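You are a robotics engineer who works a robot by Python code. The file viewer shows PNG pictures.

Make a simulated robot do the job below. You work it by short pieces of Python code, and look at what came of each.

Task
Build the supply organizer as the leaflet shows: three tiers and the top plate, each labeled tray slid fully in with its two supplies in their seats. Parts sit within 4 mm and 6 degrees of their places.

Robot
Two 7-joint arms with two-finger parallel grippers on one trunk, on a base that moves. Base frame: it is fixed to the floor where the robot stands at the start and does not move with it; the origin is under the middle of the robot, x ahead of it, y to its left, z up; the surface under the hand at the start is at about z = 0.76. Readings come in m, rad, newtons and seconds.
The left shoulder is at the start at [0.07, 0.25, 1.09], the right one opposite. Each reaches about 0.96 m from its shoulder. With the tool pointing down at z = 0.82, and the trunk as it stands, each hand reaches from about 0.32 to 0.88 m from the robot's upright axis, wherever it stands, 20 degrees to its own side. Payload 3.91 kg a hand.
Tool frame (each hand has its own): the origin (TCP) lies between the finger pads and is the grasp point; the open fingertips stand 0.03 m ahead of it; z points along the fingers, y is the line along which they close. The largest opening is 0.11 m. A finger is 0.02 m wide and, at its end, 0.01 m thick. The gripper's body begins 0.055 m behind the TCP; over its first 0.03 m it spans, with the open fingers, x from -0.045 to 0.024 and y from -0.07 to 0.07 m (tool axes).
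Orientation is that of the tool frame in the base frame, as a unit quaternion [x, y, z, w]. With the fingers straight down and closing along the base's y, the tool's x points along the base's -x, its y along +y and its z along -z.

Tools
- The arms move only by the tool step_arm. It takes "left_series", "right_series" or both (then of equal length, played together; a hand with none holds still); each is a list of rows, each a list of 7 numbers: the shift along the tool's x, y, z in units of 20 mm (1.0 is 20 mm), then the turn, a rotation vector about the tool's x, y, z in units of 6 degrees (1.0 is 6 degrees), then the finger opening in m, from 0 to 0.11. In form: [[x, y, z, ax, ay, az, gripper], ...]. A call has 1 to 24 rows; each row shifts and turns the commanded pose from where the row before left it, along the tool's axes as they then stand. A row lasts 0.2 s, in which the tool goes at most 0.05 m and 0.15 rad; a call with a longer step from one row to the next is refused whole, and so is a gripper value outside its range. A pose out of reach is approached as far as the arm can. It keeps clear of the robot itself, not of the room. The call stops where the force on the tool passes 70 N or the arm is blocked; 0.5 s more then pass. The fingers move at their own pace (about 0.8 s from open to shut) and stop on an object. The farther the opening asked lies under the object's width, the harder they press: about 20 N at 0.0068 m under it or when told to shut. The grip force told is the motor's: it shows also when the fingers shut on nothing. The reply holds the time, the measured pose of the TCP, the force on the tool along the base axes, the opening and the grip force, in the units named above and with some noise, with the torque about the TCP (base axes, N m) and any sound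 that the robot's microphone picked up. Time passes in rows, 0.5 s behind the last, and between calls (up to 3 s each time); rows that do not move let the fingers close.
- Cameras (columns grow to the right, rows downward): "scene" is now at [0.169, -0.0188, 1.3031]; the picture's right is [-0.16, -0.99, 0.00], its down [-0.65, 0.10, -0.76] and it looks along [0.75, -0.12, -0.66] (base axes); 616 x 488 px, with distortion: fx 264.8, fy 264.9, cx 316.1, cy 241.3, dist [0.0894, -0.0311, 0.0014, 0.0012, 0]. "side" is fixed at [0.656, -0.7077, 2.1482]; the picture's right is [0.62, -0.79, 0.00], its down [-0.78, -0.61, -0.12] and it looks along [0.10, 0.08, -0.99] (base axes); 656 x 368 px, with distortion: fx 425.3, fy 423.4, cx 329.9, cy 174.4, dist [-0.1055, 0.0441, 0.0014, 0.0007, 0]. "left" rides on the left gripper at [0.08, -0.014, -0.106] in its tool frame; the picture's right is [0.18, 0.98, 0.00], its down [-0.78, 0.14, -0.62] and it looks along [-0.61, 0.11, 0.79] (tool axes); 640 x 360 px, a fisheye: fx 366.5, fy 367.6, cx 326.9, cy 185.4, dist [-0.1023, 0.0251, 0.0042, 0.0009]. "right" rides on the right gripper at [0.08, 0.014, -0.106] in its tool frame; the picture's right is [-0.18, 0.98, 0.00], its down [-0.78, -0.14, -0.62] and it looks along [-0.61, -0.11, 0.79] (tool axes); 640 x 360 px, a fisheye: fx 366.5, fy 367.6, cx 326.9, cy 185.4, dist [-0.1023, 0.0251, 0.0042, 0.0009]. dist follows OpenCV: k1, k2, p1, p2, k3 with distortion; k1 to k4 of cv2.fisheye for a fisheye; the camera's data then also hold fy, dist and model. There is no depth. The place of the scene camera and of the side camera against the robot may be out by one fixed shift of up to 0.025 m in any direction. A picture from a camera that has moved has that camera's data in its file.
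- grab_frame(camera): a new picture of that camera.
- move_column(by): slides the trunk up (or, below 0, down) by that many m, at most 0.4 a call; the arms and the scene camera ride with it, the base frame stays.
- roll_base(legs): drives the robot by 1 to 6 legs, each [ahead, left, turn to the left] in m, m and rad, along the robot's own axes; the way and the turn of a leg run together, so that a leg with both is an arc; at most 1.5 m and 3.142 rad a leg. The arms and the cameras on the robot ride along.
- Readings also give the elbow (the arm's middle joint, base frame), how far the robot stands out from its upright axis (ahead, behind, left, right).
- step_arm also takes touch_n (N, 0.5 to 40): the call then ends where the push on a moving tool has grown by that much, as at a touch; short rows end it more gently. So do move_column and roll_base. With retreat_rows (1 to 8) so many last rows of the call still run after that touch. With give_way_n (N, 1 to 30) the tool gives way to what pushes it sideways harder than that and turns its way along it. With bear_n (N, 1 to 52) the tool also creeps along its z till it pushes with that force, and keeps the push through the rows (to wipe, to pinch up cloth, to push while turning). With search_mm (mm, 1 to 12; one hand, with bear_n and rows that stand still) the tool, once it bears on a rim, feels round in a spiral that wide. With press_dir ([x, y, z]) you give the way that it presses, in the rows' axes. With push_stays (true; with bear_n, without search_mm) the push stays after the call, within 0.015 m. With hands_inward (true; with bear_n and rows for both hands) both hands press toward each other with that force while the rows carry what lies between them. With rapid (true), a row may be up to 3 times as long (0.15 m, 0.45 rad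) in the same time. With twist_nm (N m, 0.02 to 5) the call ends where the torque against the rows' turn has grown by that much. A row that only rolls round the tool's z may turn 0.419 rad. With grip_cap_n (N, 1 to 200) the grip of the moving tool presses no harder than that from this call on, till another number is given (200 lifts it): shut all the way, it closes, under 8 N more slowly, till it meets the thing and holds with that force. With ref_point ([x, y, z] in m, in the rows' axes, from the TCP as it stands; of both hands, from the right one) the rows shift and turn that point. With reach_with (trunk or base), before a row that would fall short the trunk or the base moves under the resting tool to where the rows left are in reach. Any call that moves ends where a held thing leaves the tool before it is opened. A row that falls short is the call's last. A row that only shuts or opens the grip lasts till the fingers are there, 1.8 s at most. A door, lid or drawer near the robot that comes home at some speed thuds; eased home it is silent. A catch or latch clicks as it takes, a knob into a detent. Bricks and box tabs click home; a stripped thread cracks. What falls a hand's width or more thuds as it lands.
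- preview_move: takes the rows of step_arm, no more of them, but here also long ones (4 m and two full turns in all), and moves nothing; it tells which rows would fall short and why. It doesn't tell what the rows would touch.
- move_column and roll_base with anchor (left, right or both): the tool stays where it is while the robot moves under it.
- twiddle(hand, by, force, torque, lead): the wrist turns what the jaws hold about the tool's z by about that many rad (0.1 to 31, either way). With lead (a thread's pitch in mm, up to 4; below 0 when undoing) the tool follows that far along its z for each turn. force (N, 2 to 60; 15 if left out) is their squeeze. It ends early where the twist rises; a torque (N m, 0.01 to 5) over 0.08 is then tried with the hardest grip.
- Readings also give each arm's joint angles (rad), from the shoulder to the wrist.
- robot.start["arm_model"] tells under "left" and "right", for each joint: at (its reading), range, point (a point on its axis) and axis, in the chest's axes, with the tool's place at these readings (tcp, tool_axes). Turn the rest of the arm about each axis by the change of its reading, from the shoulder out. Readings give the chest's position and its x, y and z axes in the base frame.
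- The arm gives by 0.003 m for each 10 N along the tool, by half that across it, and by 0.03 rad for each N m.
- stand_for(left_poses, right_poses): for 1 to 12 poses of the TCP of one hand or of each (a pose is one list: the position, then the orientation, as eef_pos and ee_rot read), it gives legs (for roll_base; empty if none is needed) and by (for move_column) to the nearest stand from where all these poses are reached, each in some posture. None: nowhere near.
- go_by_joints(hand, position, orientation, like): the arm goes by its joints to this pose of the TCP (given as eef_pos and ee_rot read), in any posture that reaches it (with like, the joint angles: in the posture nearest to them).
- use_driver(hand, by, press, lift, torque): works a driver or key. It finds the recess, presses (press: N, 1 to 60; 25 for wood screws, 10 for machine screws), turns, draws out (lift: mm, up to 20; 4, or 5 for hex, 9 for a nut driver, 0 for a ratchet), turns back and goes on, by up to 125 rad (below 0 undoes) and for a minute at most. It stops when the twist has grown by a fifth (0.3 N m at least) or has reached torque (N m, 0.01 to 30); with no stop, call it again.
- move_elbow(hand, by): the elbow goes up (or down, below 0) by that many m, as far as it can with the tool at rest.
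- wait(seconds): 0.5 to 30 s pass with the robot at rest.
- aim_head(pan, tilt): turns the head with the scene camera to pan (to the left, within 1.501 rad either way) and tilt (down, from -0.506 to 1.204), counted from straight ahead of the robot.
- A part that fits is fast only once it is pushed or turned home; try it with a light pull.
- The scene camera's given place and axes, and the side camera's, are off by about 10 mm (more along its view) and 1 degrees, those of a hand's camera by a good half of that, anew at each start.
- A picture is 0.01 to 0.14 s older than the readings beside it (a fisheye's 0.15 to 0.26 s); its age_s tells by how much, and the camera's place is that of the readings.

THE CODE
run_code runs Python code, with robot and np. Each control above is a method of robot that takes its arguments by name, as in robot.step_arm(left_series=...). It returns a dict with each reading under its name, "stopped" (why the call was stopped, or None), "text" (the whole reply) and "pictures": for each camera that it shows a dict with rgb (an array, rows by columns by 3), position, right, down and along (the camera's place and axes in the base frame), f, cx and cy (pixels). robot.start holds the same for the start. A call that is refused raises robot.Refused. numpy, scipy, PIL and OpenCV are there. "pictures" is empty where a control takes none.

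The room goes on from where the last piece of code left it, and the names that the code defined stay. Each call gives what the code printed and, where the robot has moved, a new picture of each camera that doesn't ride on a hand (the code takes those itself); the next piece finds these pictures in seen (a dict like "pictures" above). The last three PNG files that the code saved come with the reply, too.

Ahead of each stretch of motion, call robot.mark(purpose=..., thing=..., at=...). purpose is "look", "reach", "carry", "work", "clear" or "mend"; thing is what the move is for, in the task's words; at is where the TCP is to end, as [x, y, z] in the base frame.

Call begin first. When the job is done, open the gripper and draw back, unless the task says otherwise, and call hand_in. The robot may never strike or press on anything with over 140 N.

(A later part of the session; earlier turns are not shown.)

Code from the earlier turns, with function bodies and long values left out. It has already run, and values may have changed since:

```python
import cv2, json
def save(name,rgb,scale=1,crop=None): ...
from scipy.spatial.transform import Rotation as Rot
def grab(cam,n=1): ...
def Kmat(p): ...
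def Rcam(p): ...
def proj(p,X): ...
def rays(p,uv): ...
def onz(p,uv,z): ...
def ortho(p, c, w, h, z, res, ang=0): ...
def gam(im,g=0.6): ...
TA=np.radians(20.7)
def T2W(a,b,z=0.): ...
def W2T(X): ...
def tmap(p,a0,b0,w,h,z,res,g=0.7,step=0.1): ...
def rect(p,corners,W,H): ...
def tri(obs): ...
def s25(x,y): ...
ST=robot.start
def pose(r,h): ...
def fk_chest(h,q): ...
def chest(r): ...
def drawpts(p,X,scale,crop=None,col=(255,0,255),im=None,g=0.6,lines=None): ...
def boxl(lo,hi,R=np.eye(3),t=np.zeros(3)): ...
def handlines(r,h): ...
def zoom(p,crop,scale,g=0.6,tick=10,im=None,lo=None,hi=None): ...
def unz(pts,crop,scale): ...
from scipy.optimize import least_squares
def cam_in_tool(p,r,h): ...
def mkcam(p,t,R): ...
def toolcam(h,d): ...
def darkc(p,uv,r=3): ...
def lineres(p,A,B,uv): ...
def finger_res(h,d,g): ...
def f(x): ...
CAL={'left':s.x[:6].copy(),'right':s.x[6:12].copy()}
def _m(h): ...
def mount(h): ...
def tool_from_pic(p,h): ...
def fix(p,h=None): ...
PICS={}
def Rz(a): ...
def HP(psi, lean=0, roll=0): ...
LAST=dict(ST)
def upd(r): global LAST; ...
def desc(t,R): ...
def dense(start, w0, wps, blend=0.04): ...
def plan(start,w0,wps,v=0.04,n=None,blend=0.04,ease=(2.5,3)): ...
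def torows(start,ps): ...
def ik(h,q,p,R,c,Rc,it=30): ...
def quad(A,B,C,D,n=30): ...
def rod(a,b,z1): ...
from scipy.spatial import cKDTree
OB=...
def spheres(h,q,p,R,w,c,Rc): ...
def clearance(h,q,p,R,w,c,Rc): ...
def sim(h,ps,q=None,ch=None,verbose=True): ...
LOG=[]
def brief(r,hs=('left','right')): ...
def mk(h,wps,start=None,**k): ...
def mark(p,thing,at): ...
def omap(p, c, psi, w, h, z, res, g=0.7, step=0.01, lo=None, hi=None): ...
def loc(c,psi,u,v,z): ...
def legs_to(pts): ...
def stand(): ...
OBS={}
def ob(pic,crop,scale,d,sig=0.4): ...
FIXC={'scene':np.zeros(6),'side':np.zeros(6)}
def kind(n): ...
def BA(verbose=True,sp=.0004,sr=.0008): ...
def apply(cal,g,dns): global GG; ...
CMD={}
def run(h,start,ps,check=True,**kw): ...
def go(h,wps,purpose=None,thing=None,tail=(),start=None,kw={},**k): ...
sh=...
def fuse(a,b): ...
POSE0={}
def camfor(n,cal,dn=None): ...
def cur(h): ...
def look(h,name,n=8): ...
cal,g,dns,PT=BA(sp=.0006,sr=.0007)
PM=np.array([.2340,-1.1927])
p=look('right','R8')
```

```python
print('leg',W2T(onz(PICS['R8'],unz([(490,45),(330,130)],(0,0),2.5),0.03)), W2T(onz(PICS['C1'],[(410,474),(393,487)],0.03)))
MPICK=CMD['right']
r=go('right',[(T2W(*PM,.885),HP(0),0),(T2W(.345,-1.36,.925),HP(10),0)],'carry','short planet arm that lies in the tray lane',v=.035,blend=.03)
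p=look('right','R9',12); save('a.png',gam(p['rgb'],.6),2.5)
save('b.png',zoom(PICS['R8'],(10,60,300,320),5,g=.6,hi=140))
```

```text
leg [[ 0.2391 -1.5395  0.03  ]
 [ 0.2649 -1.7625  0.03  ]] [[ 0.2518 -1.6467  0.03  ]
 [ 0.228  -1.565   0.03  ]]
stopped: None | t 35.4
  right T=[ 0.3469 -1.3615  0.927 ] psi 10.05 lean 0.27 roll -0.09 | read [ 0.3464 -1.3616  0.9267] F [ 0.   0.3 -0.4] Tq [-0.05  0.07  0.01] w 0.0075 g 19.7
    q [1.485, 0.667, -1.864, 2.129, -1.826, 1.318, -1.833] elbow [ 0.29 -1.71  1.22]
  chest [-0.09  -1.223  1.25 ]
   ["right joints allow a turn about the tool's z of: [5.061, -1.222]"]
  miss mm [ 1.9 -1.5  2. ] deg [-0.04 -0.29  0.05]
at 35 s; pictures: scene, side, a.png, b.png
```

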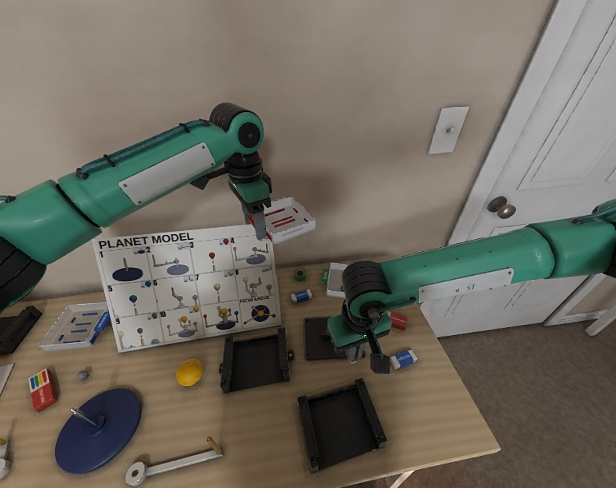

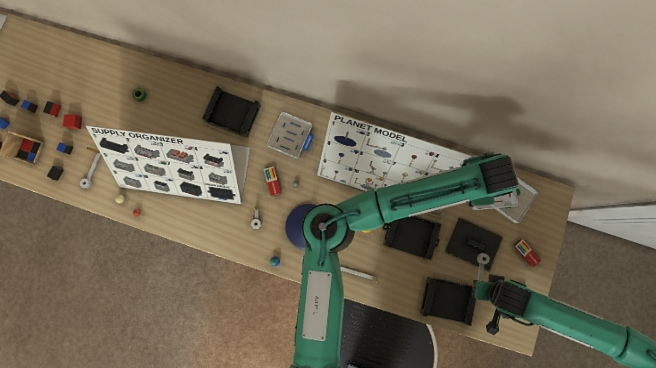

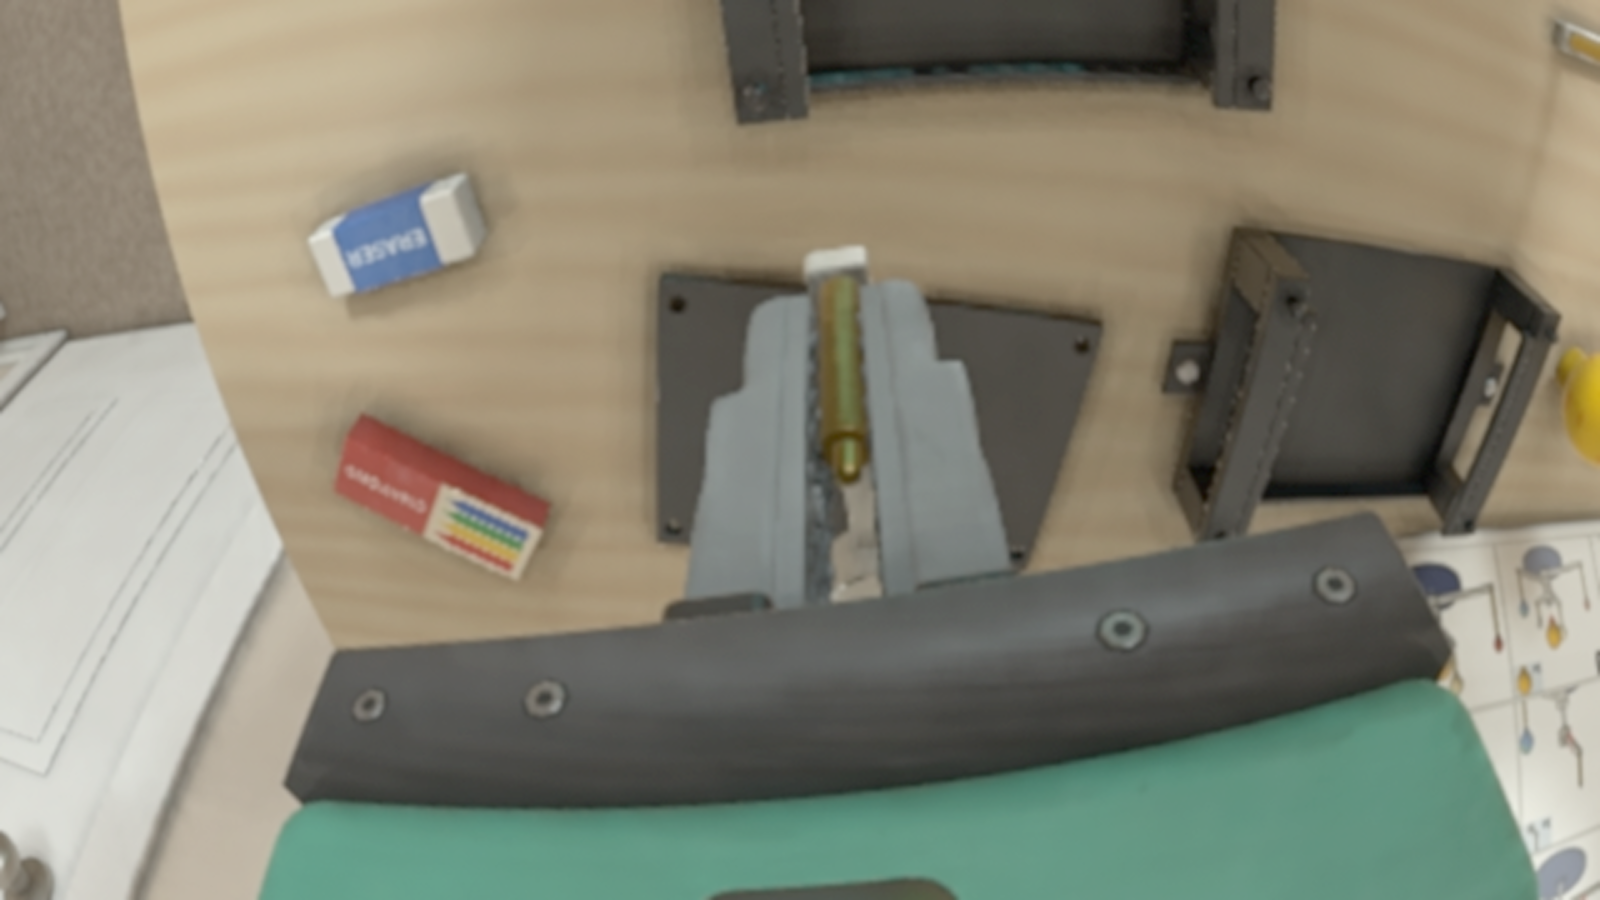

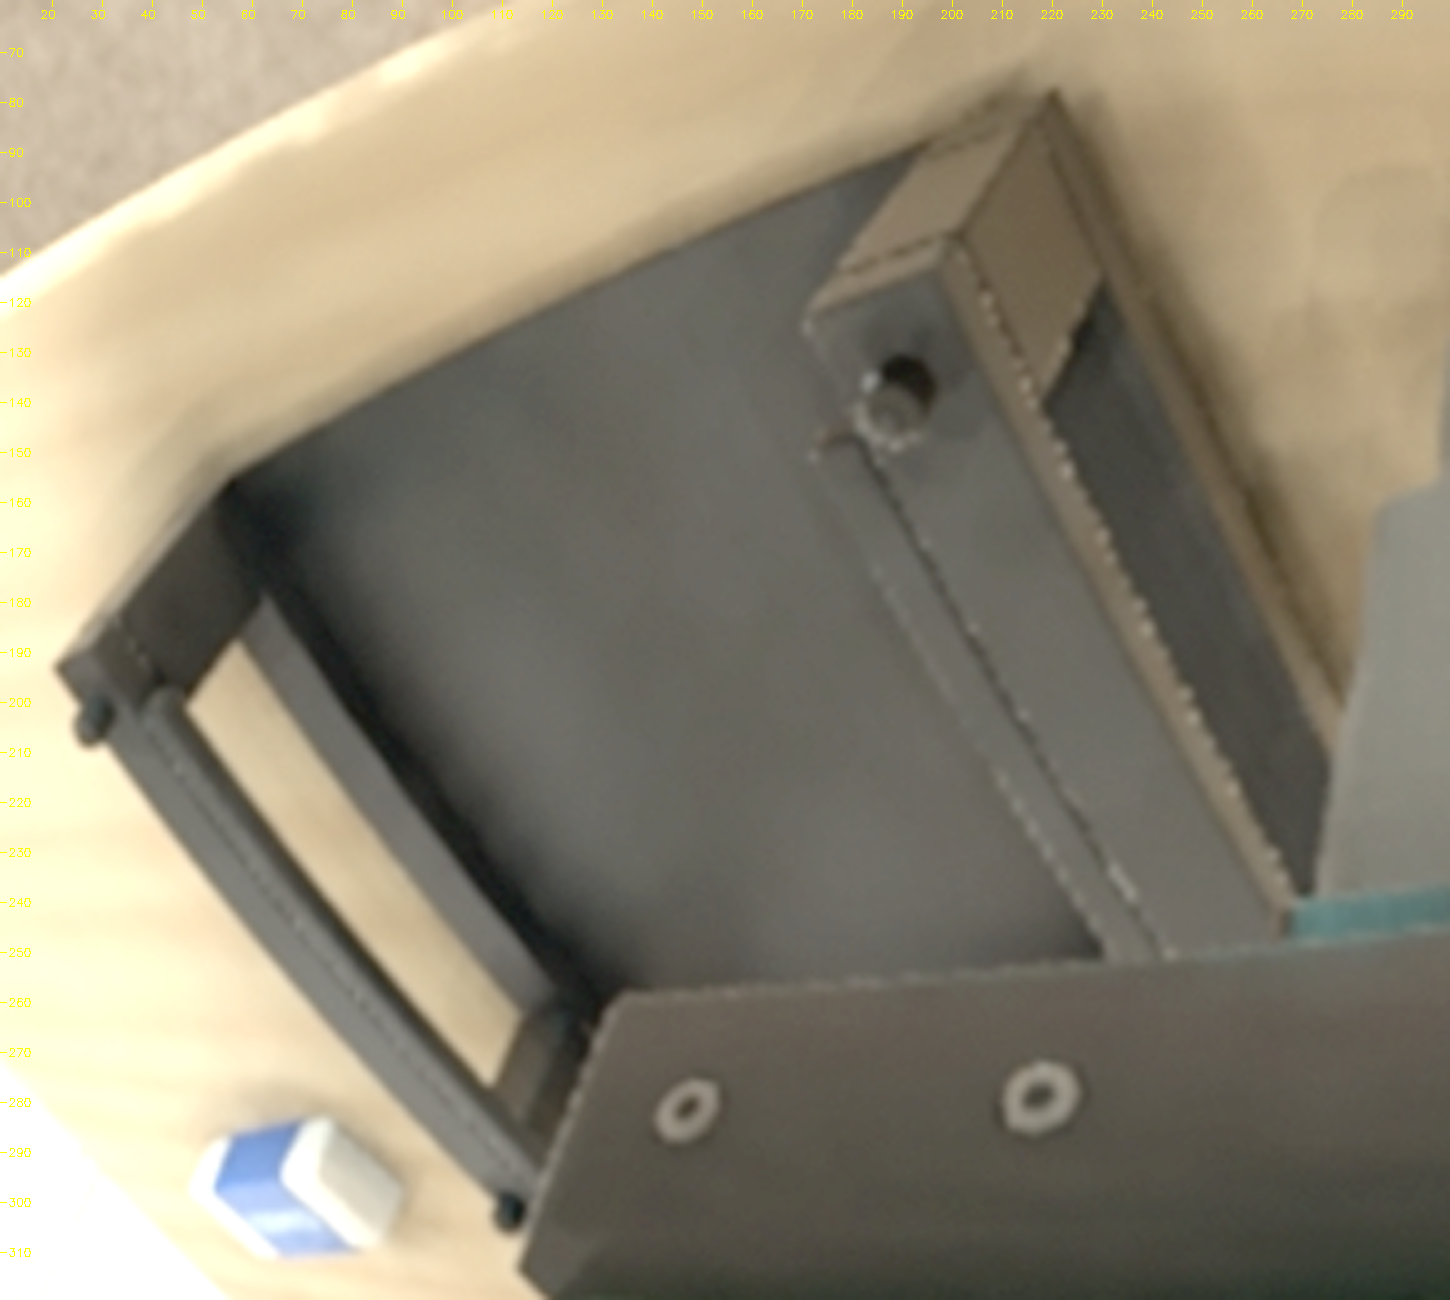

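```python
from scipy.ndimage import map_coordinates, gaussian_filter
TD=dict(U=58.5,V=77.,Vi=63.,H=38.,F=4.,Rt=5.,Pu=41.,Vl=57.,Lu=-47.,Lt=3.,Bu=55.,Bh=14.)
def tier_boxes(d):
    B=[((-d['U'],-d['V'],0),(d['U'],d['V'],d['F'])),((d['Bu'],-d['Vi'],d['F']),(d['U'],d['Vi'],d['Bh']))]
    for s in(-1,1):
        v0,v1=sorted((s*d['Vi'],s*d['V'])); l0,l1=sorted((s*d['Vl'],s*d['Vi']))
        B+=[((-d['U'],v0,d['F']),(-d['Pu'],v1,d['H']-d['Rt'])),((d['Pu'],v0,d['F']),(d['U'],v1,d['H']-d['Rt'])),((-d['U'],v0,d['H']-d['Rt']),(d['U'],v1,d['H'])),((d['Lu'],l0,d['H']-d['Lt']),(d['U'],l1,d['H']))]
    return np.array(B,float)/1000
def tier_edges(d):
    U,V,Vi,H,F,Rt,Pu,Vl,Lu,Lt,Bu,Bh=[d[k] for k in('U','V','Vi','H','F','Rt','Pu','Vl','Lu','Lt','Bu','Bh')]; E=[]
    E+=[((-U,-V,0),(-U,V,0)),((U,-V,0),(U,V,0)),((U,-Vi,Bh),(U,Vi,Bh)),((Bu,-Vi,F),(Bu,Vi,F))]
    for s in(-1,1):
        E+=[((-U,s*V,0),(U,s*V,0)),((-U,s*V,H),(U,s*V,H)),((-U,s*V,0),(-U,s*V,H)),((U,s*V,0),(U,s*V,H)),((-U,s*Vi,F),(-U,s*Vi,H)),((U,s*Vi,Bh),(U,s*Vi,H-Lt)),
            ((-U,s*Vi,H),(-U,s*V,H)),((U,s*Vl,H),(U,s*V,H)),((Lu,s*Vl,H),(U,s*Vl,H)),((-Pu,s*V,F),(Pu,s*V,F)),((-Pu,s*V,H-Rt),(Pu,s*V,H-Rt)),((-Pu,s*V,F),(-Pu,s*V,H-Rt)),((Pu,s*V,F),(Pu,s*V,H-Rt)),
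            ((Lu,s*Vl,H-Lt),(U,s*Vl,H-Lt)),((-Pu,s*Vi,F),(-Pu,s*Vi,H-Rt)),((Pu,s*Vi,F),(Pu,s*Vi,H-Rt))]
    return np.array(E,float)/1000
def P6(x):  # a,b,z,psi,pitch,roll (deg) -> t,R
    return T2W(*x[:3]), Rz(TA)@Rot.from_euler('ZYX',x[3:6],degrees=True).as_matrix()
def toP6(t,R): return np.r_[W2T(t),Rot.from_matrix(Rz(-TA)@R).as_euler('ZYX',degrees=True)]
def hit(o,P,B,eps=2e-4):
    d=P-o; d=np.where(np.abs(d)<1e-12,1e-12,d); t0=(B[None,:,0]+eps-o)/d[:,None]; t1=(B[None,:,1]-eps-o)/d[:,None]
    tn=np.minimum(t0,t1).max(2); tf=np.maximum(t0,t1).min(2); return ((tn<tf)&(tn<1)&(tf>0)).any(1)
def gripboxes(w):
    B=[((-.03,-.062,-.13),(.0255,.062,-.0535))]
    for s in(-1,1):
        for th,z0,z1 in((.012,.004,.031),(.019,-.056,.007)):
            y0,y1=sorted((s*(w/2-.001),s*(w/2+th))); B.append(((-.0115,y0,z0),(.0115,y1,z1)))
        y0,y1=sorted((s*(w/2-.001),s*(w/2+.022))); B.append(((-.018,y0,-.06),(.018,y1,-.046)))
    return np.array(B)
PW={'R5':.091,'R6':.0075,'R7':.045,'R8':.0076,'R9':.0075,'L0':.11,'L1':.085,'L2':.0554,'L3':.0554,'L4':.0554,'R0':.11,'R4':.11}
_look=look
def look(h,name,n=8):
    if h in('left','right'): PW[name]=LAST[h+'_width']
    return _look(h,name,n)
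def visible(n,X,occ):
    p=PICS[n]; ok=np.ones(len(X),bool)
    for t,R,B in occ: ok&=~hit(R.T@(p['position']-t),(X-t)@R,B)
    if 'tool' in p:
        t,R=p['tool']; ok&=~hit(R.T@(p['position']-t),(X-t)@R,gripboxes(PW[n]),0)
    uv=proj(p,X); H,W=p['rgb'].shape[:2]
    return ok&(uv[:,0]>4)&(uv[:,0]<W-5)&(uv[:,1]>4)&(uv[:,1]<H-5)&((X-p['position'])@p['along']>0.01)
def samples(E,ds=.002,trim=.0015):
    idx=[];us=[]
    for i,(A,B) in enumerate(E):
        L=np.linalg.norm(B-A); m=max(int((L-2*trim)/ds),1); u=(trim+(np.arange(m)+.5)*(L-2*trim)/m)/L; idx+=[i]*m; us+=list(u)
    return np.array(idx),np.array(us)[:,None]
def overlay(n,E,t,R,occ,crop,scale,g=.6,hi=None,im=None,col=(255,0,255)):
    idx,u=samples(E,.0012,0); X=(E[idx,0]*(1-u)+E[idx,1]*u)@R.T+t; v=visible(n,X,occ)
    if im is None: im=zoom(PICS[n],crop,scale,g=g,hi=hi,tick=20)
    for q in (proj(PICS[n],X[v])-crop[:2]+.5)*scale-.5: cv2.circle(im,(int(round(q[0])),int(round(q[1]))),1,col,-1)
    return im
def measure(n,E,t,R,occ,rng=3.,ds=.002,thr=3.,emask=None):
    p=PICS[n]; idx,u=samples(E,ds); X=(E[idx,0]*(1-u)+E[idx,1]*u)@R.T+t; v=visible(n,X,occ)
    if emask is not None: v&=emask[idx]
    idx,u,X=idx[v],u[v],X[v]
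    if len(X)==0: return idx,u,np.zeros((0,2)),np.zeros((0,2)),np.zeros(0)
    dirw=(E[idx,1]-E[idx,0])@R.T; dirw/=np.linalg.norm(dirw,axis=1,keepdims=True)
    uv=proj(p,X); tg=proj(p,X+dirw*1e-4)-uv; tg/=np.linalg.norm(tg,axis=1,keepdims=True); nr=np.c_[-tg[:,1],tg[:,0]]
    s=np.arange(-rng-.5,rng+.51,.1); im=gaussian_filter(p['rgb'].astype(float),(.5,.5,0)); prof=0
    for k in(-1,0,1):
        Q=uv[:,None]+nr[:,None]*s[None,:,None]+k*tg[:,None]
        prof=prof+np.stack([map_coordinates(im[...,c],[Q[...,1],Q[...,0]],order=3,mode='nearest') for c in range(3)],-1)/3
    G=np.linalg.norm(prof[:,10:]-prof[:,:-10],axis=2)/np.sqrt(3); sc=s[5:-5]; j=G.argmax(1); gm=G.max(1); ok=(j>0)&(j<len(sc)-1)&(gm>thr)
    return idx[ok],u[ok],(uv+nr*sc[j][:,None])[ok],nr[ok],np.clip(gm[ok]/15,0,1)
XB=np.array([.4365,-1.1418,.760,-.4,0,0]); XT=np.array([.2693,-1.3152,.760,5.3,0,0])
def tocc(x,d=None): return (*P6(x),tier_boxes(d or TD))
E=tier_edges(TD)
save('a.png',overlay('R9',E,*P6(XB),[tocc(XB)],(455,80,635,225),8,hi=150))
save('b.png',overlay('R8',E,*P6(XT),[tocc(XT)],(10,60,300,320),5,hi=140))
save('c.png',overlay('R5',E,*P6(XB),[tocc(XB)],(230,120,430,260),8,hi=140))
```

```text
at 35 s; pictures: a.png, b.png, c.png
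```

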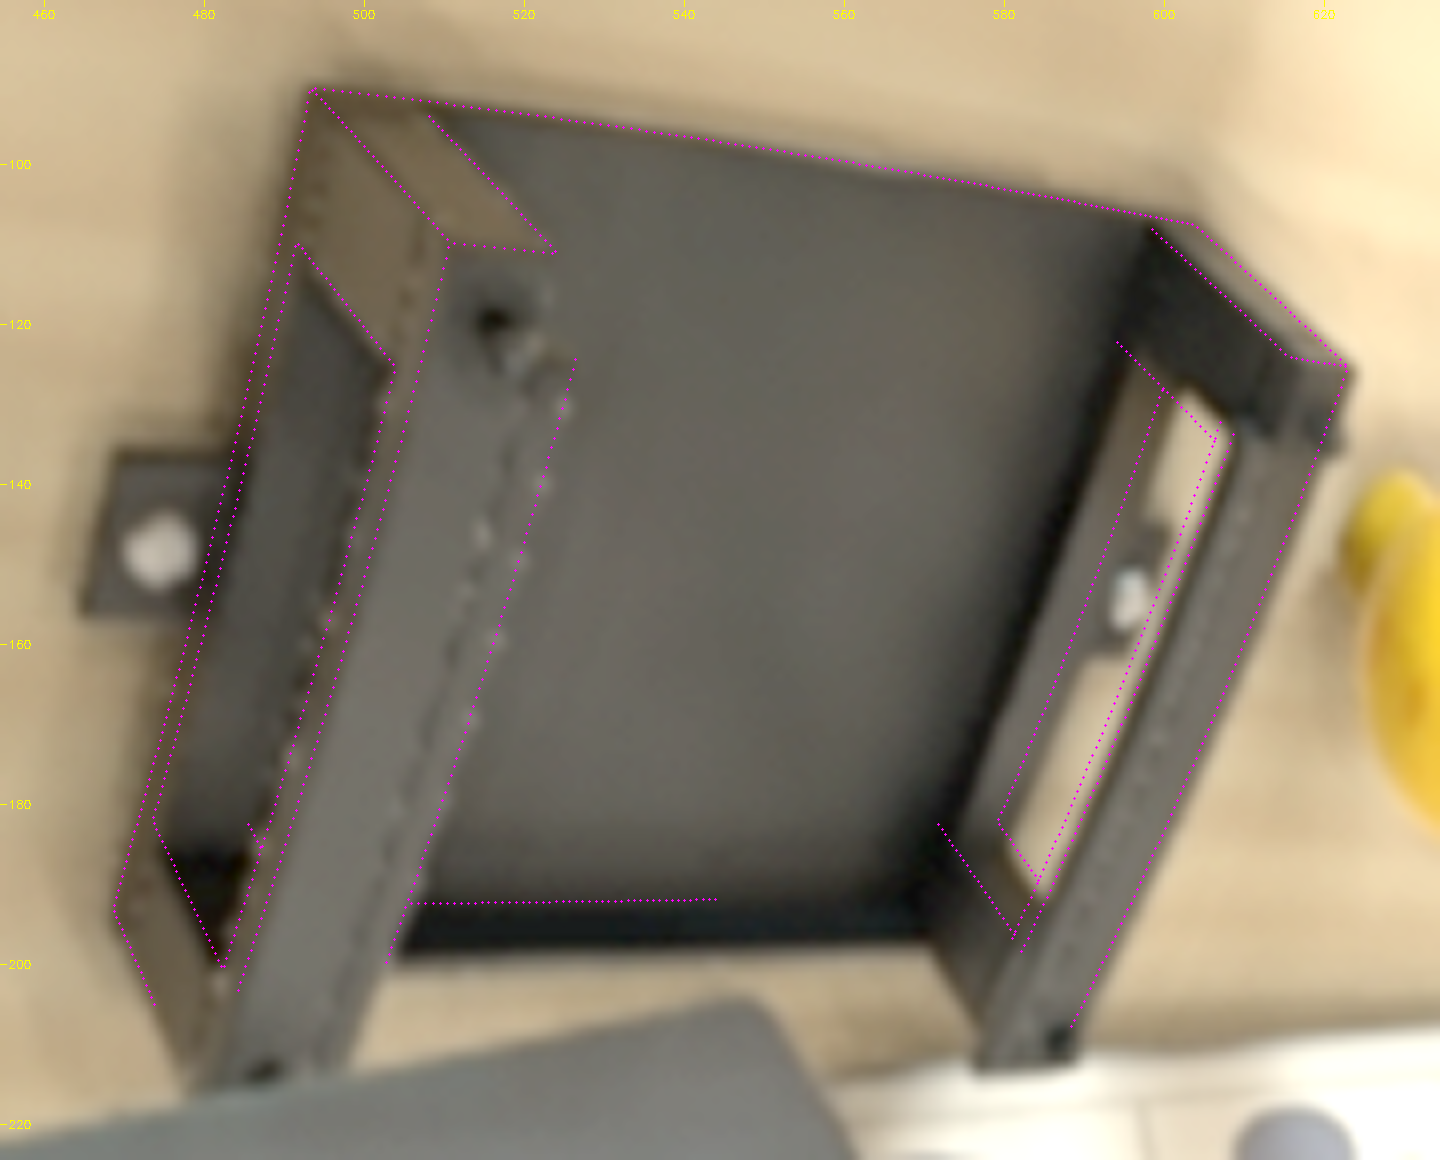

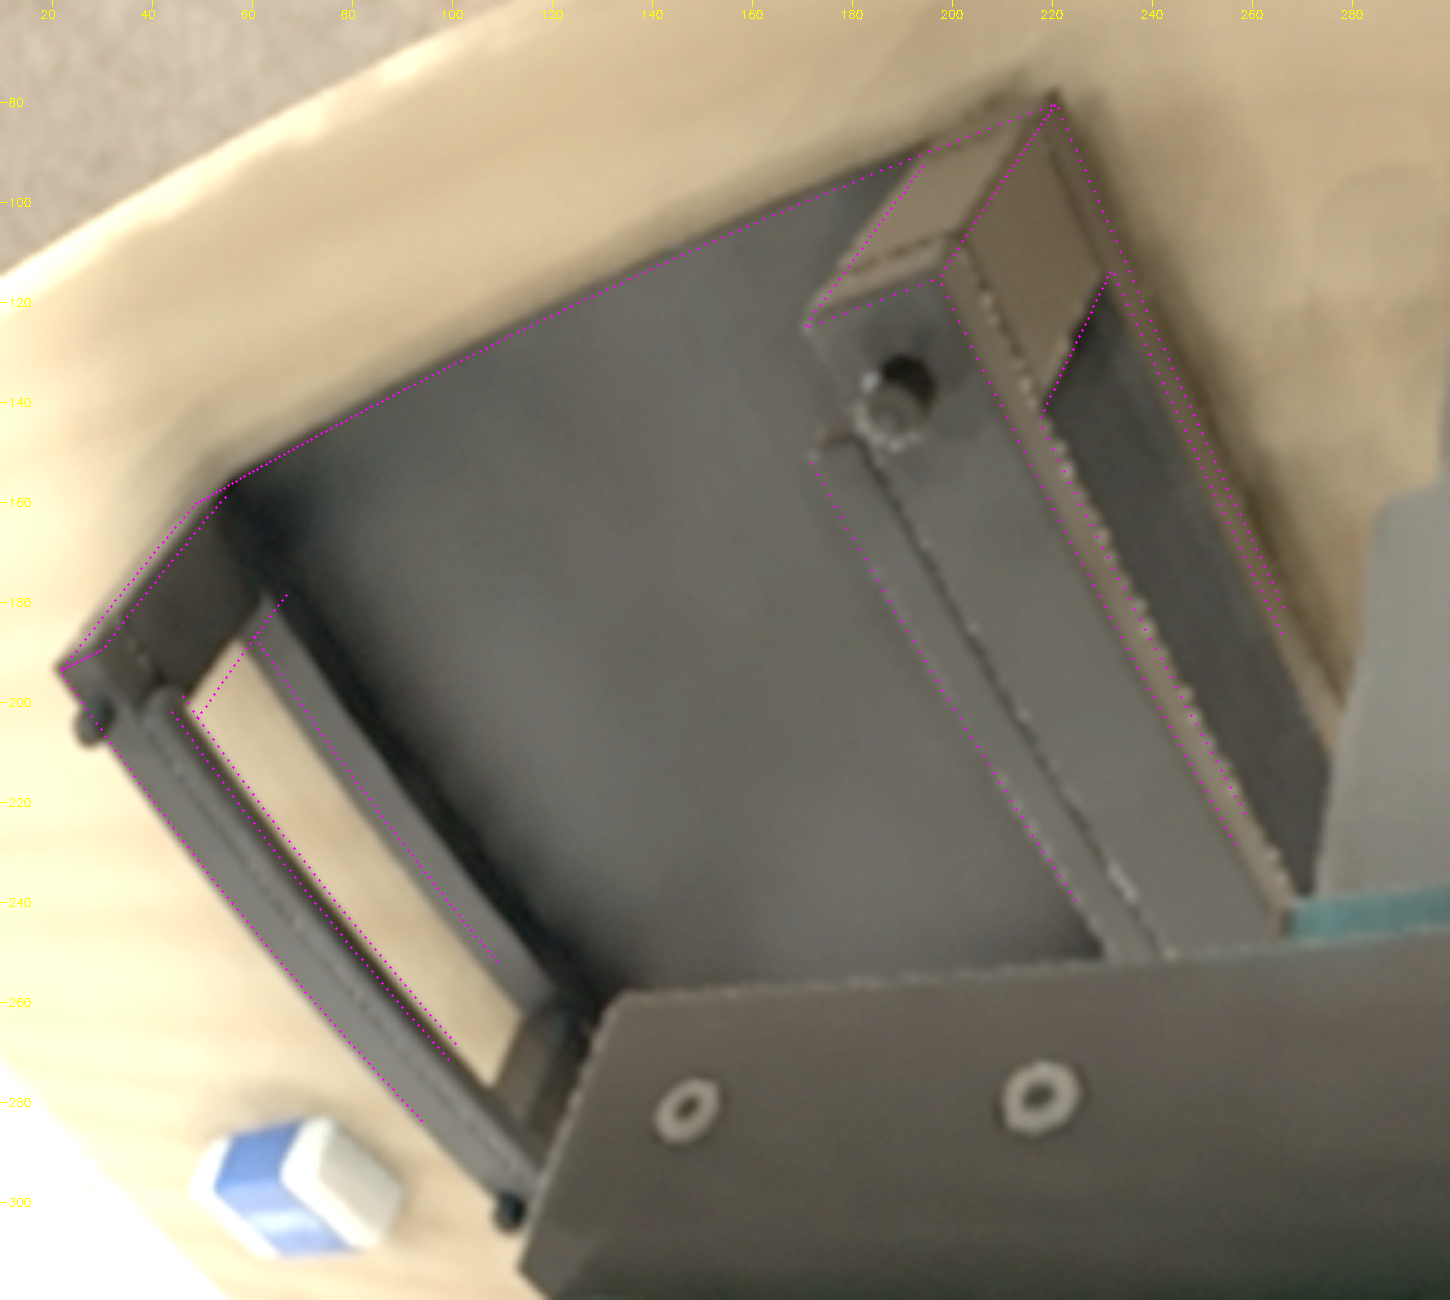

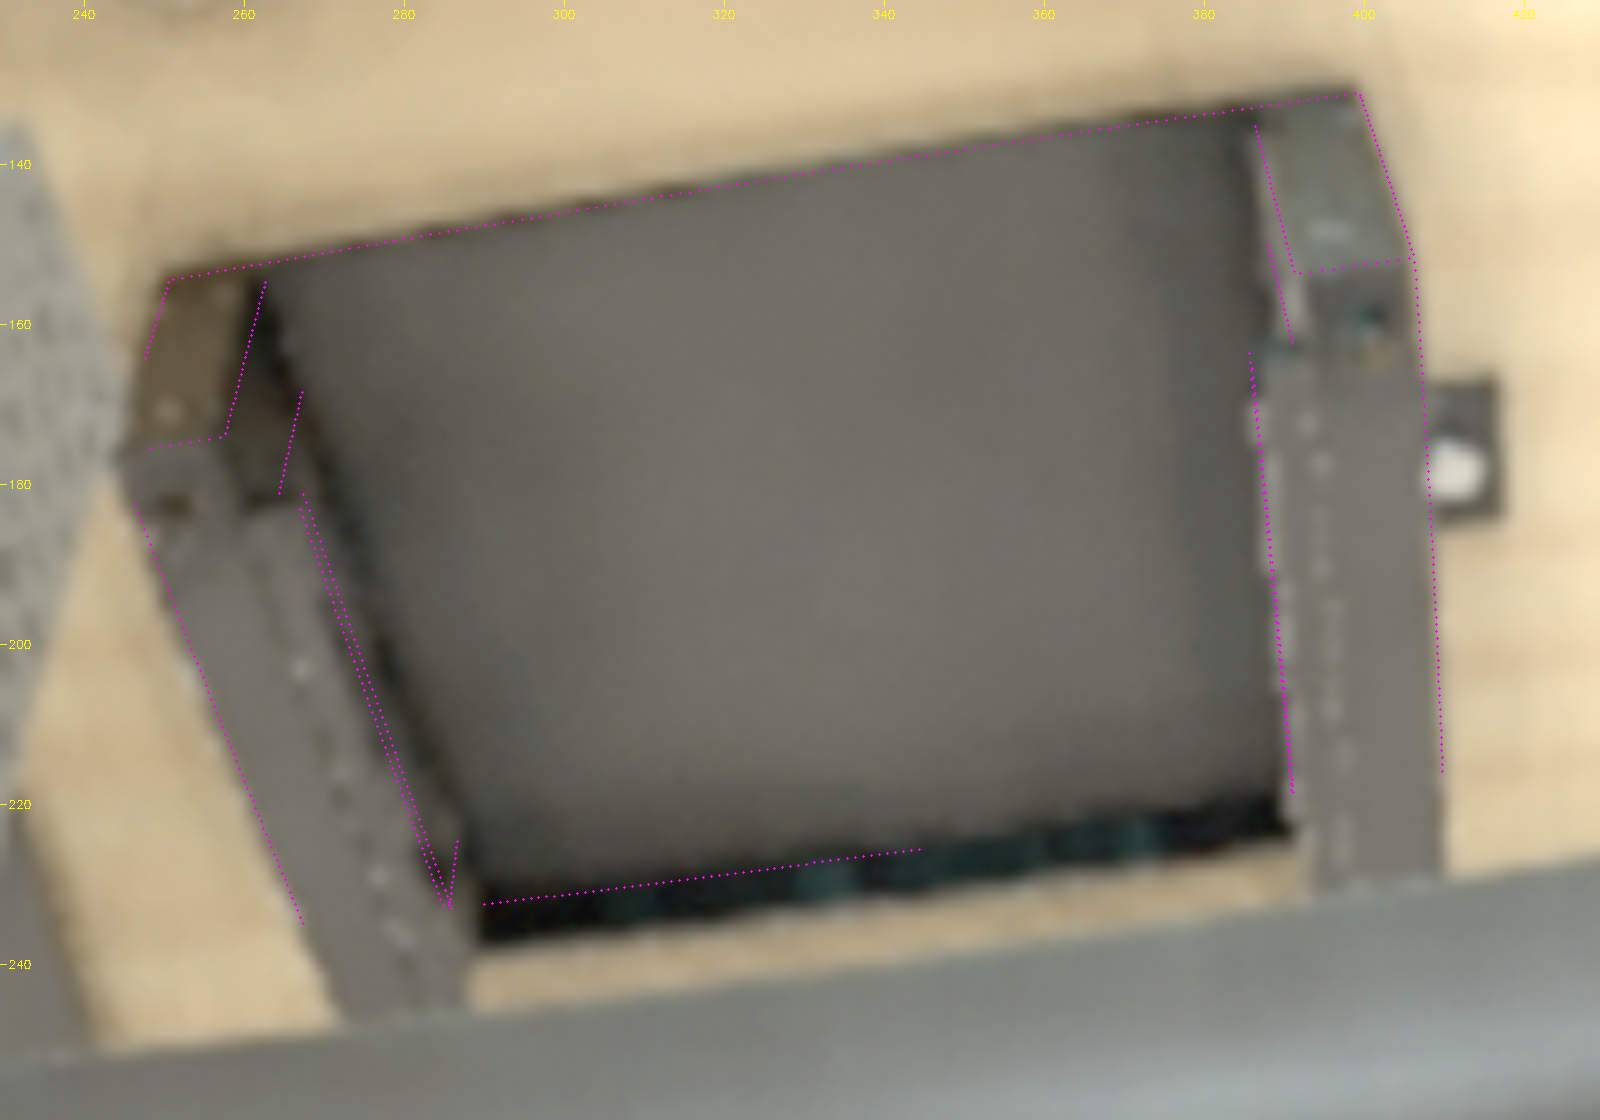

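```python
TD.update(S=7.,Bu=54.,Bh=13.)
_tb=tier_boxes
def tier_boxes(d):
    B=list(_tb(d)*1000)
    for s in(-1,1):
        v0,v1=sorted((s*d['Vi'],s*d['V'])); B.append(np.array(((-d['Pu'],v0,d['F']),(d['Pu'],v1,d['S']))))
    return np.array(B)/1000
def tier_edges(d):
    U,V,Vi,H,F,Rt,Pu,Vl,Lu,Lt,Bu,Bh,S=[d[k] for k in('U','V','Vi','H','F','Rt','Pu','Vl','Lu','Lt','Bu','Bh','S')]; E=[]
    E+=[((-U,-V,0),(-U,V,0)),((U,-V,0),(U,V,0)),((U,-Vi,Bh),(U,Vi,Bh))]
    for s in(-1,1):
        E+=[((-U,s*V,0),(U,s*V,0)),((-U,s*V,H),(U,s*V,H)),((-U,s*V,0),(-U,s*V,H)),((U,s*V,0),(U,s*V,H)),((-U,s*Vi,F),(-U,s*Vi,H)),((U,s*Vi,Bh),(U,s*Vi,H-Lt)),
            ((-U,s*Vi,H),(-U,s*V,H)),((U,s*Vl,H),(U,s*V,H)),((-Pu,s*V,S),(Pu,s*V,S)),((-Pu,s*V,H-Rt),(Pu,s*V,H-Rt)),((-Pu,s*V,S),(-Pu,s*V,H-Rt)),((Pu,s*V,S),(Pu,s*V,H-Rt)),
            ((Lu,s*Vl,H-Lt),(U,s*Vl,H-Lt))]
    return np.array(E,float)/1000
def gripboxes(w):
    B=[((-.03,-.059,-.13),(.0235,.059,-.0565))]
    for s in(-1,1):
        for th,z0,z1 in((.012,.004,.031),(.019,-.058,.007)):
            y0,y1=sorted((s*(w/2-.001),s*(w/2+th))); B.append(((-.011,y0,z0),(.011,y1,z1)))
        y0,y1=sorted((s*(w/2-.001),s*(w/2+.021))); B.append(((-.018,y0,-.06),(.018,y1,-.05)))
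    return np.array(B)
def edgefit(objs,dims=None,dkeys=(),free=None,sp=.0006,sr=.0007,rngs=(3,2,1.5),occ_extra={},verbose=True,sig=1.0):
    # objs: list of dict(x=6pose, free=idx list, pics=[...], E=fn(dims), B=fn(dims), prior=sigmas)
    pics=sorted({p for o in objs for p in o['pics']}); dims=dict(dims or {}); cal={**CAL,**FIXC}
    def unpack(x):
        d=dict(dims); d.update({k:x[i] for i,k in enumerate(dkeys)}); o=len(dkeys); xs=[]
        for ob_ in objs:
            y=ob_['x'].copy(); n=len(ob_['free']); y[ob_['free']]=x[o:o+n]; o+=n; xs.append(y)
        return d,xs,x[o:].reshape(-1,6)
    x=np.r_[[dims[k] for k in dkeys],np.concatenate([o['x'][o['free']] for o in objs]),np.zeros(6*len(pics))]
    scl=np.r_[np.ones(len(dkeys)),np.concatenate([np.array([.001]*3+[.5]*3)[o['free']] for o in objs]),np.full(6*len(pics),.001)]; x0=x.copy()
    keep={p:PICS[p] for p in pics}
    for rng in rngs:
        d,xs,dn=unpack(x); M=[]
        for j,p in enumerate(pics): PICS[p]=camfor(p,cal,dn[j])
        for i,o in enumerate(objs):
            for p in o['pics']:
                occ=[(*P6(xs[k]),oo['B'](d)) for k,oo in enumerate(objs) if p in oo['pics']]+occ_extra.get(p,[])
                M.append((i,pics.index(p),measure(p,o['E'](d),*P6(xs[i]),occ,rng=rng,emask=o.get('emask'))))
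        def f(x):
            d,xs,dn=unpack(x); cams=[camfor(p,cal,dn[j]) for j,p in enumerate(pics)]; Es=[o['E'](d) for o in objs]; res=[]
            for i,j,(idx,u,uv,nr,w) in M:
                if len(idx)==0: continue
                t,R=P6(xs[i]); X=(Es[i][idx,0]*(1-u)+Es[i][idx,1]*u)@R.T+t
                res.append(((proj(cams[j],X)-uv)*nr).sum(1)*w/sig)
            res+=[dn[:,:3].ravel()/sp,dn[:,3:].ravel()/sr,(x-x0)[:len(dkeys)]/3.]
            for o,y in zip(objs,xs):
                if 'prior' in o: res.append(((y-o['x'])/o['prior'])[o['free']])
            return np.concatenate(res)
        s=least_squares(f,x,x_scale=scl,loss='soft_l1',f_scale=.6); x=s.x
    d,xs,dn=unpack(x); sd=np.sqrt(np.diag(np.linalg.pinv(s.jac.T@s.jac)))
    for j,p in enumerate(pics): PICS[p]=camfor(p,cal,dn[j])
    if verbose:
        print({k:(round(float(d[k]),1),round(float(sd[i]),1)) for i,k in enumerate(dkeys)}); o=len(dkeys)
        for ob_,y in zip(objs,xs): n=len(ob_['free']); print('pose',np.round(y,4),'+-',np.round(sd[o:o+n],4)); o+=n
        o=0
        for i,j,m in M: n=len(m[0]); print('  ',i,pics[j],n,'rms %.2f'%np.sqrt(np.mean(s.fun[o:o+n]**2)) if n else '',np.round(W2T(dn[j,:3])*1000,1)); o+=n
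    return d,xs,dict(zip(pics,dn))
TD,(XB,XT),dn=edgefit([dict(x=XB,free=[0,1,2,3],pics=['R5','R7','R9','C1'],E=tier_edges,B=tier_boxes),dict(x=XT,free=[0,1,2,3],pics=['R5','R6','R7','R8','R9','C1','L4'],E=tier_edges,B=tier_boxes)],TD,['U','V','Vi','H','Rt','Pu','Vl','Lt','Bh','S'])
E=tier_edges(TD)
save('a.png',overlay('R9',E,*P6(XB),[tocc(XB)],(455,80,635,225),8,hi=150))
save('b.png',overlay('R6',E,*P6(XT),[tocc(XT)],(0,60,200,280),6,hi=140))
```

```text
{'U': (59.4, 0.1), 'V': (77.6, 0.1), 'Vi': (64.2, 0.2), 'H': (40.1, 0.2), 'Rt': (6.9, 0.3), 'Pu': (41.8, 0.2), 'Vl': (57.4, 0.2), 'Lt': (2.8, 0.2), 'Bh': (11.8, 0.3), 'S': (8.5, 0.2)}
pose [ 0.4365 -1.142   0.7583 -0.257   0.      0.    ] +- [0.0006 0.0004 0.0007 0.0843]
pose [ 0.2694 -1.316   0.7582  5.2529  0.      0.    ] +- [0.0005 0.0004 0.0006 0.0447]
   0 R5 342 rms 0.29 [-0.6  1.1  0.1]
   0 R7 80 rms 0.19 [ 0.7 -0.7 -0.1]
   0 R9 528 rms 0.31 [-0.7 -0.4 -1.2]
   0 C1 595 rms 0.27 [ 0.9 -0.2  0. ]
   1 R5 476 rms 0.22 [-0.6  1.1  0.1]
   1 R6 432 rms 0.33 [-0.4  0.6  0.5]
   1 R7 425 rms 0.32 [ 0.7 -0.7 -0.1]
   1 R8 366 rms 0.25 [ 0.4 -0.3  0. ]
   1 R9 120 rms 0.26 [-0.7 -0.4 -1.2]
   1 C1 603 rms 0.40 [ 0.9 -0.2  0. ]
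   1 L4 219 rms 0.32 [-0. -0. -0.]
at 35 s; pictures: a.png, b.png
```

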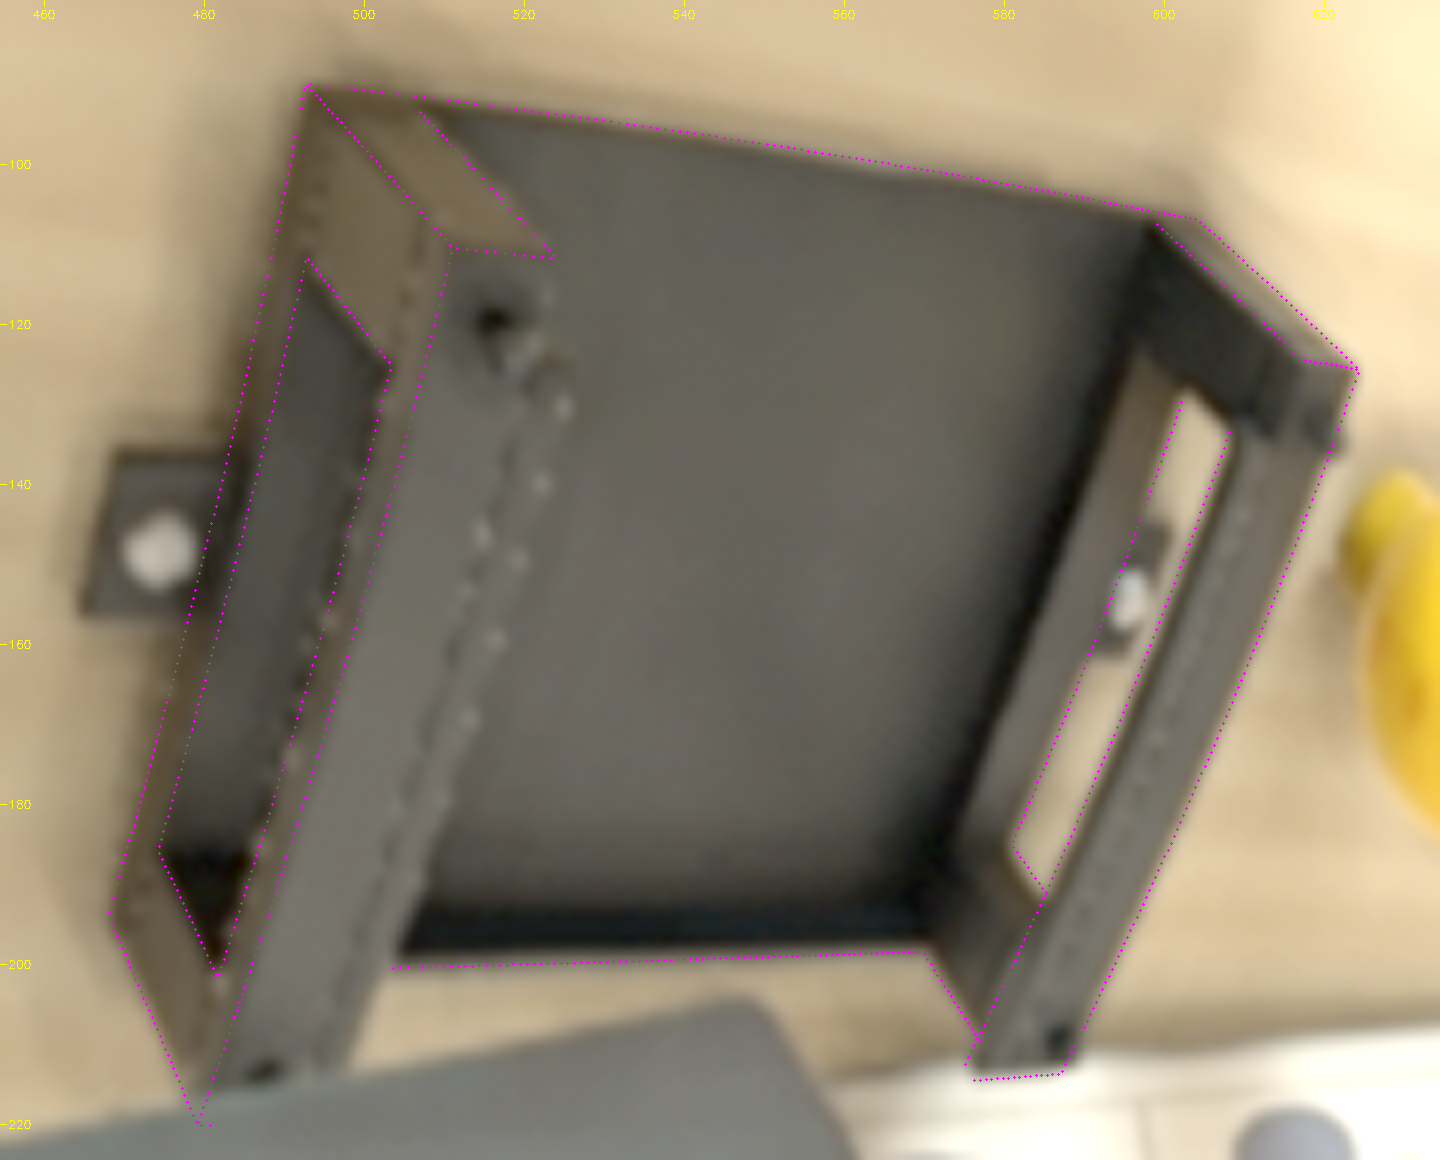

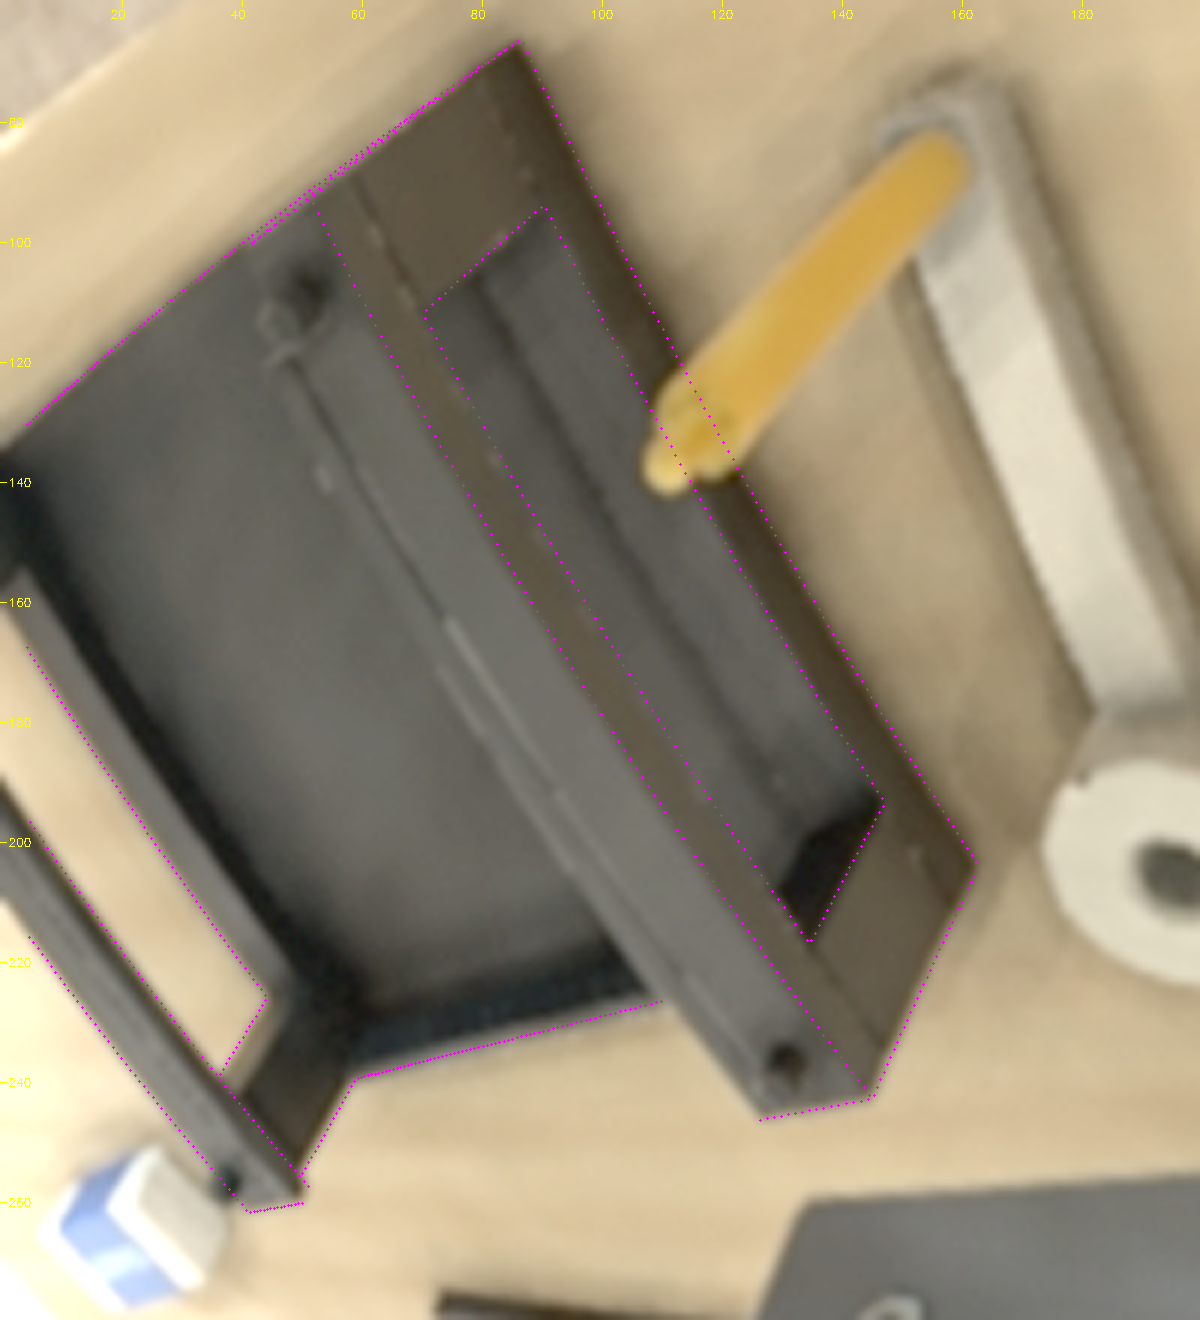

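```python
OB['pins']=np.vstack([rod(.36,-.818,.875),rod(.36,-.64,.82),rod(.2655,-1.067,.868),rod(.424,-.99,.825),rod(.38,-.058,.86)]); TREES={k:cKDTree(v) for k,v in OB.items()}
def TB(u,v,z): return loc(XB[:2],XB[3],u,v,z)
PSB=XB[3]
hov=TB(-.059-.008-.123,0,.8075)
wps=[(T2W(.40,-1.15,1.06),HP(-25),0),(hov+[0,0,.135],HP(PSB),0),(hov,HP(PSB),0)]
st,ps=mk('left',wps,v=.04,blend=.04); sim('left',ps)
CMD['left']=None
r=go('left',wps,'carry','crayons tray',v=.04,blend=.04)
pr=look('right','R10',10); pl=look('left','L10',8); pc=look('scene','C10',8)
save('a.png',zoom(pr,(440,0,640,225),6,hi=200)); save('b.png',gam(pl['rgb'],.6),2); save('c.png',zoom(pc,(190,320,330,470),8,hi=200))
```

```text
left n 16 ikerr 0.0001 margin 0.18 q [ 0.88  0.6  -1.64  2.16  0.84 -1.52  1.62] elbow [ 0.25 -0.77  1.03] {'pins': (0.015, 'body', 15)}
stopped: None | t 39.5
  left T=[ 0.2472 -1.1399  0.8091] psi -0.22 lean -0.16 roll 0.25 | read [ 0.2471 -1.1403  0.8086] F [ 0.2 -0.1 -0.7] Tq [0.   0.03 0.04] w 0.0554 g 19.8
    q [0.932, 0.593, -1.688, 2.164, 0.866, -1.497, 1.649] elbow [ 0.26 -0.77  1.04]
  chest [-0.09  -1.222  1.247]
   ["left joints allow a turn about the tool's z of: [5.236, -2.094]"]
  miss mm [0.7 1.3 1.6] deg [0.25 0.16 0.04]
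at 40 s; pictures: scene, side, a.png, b.png, c.png
```

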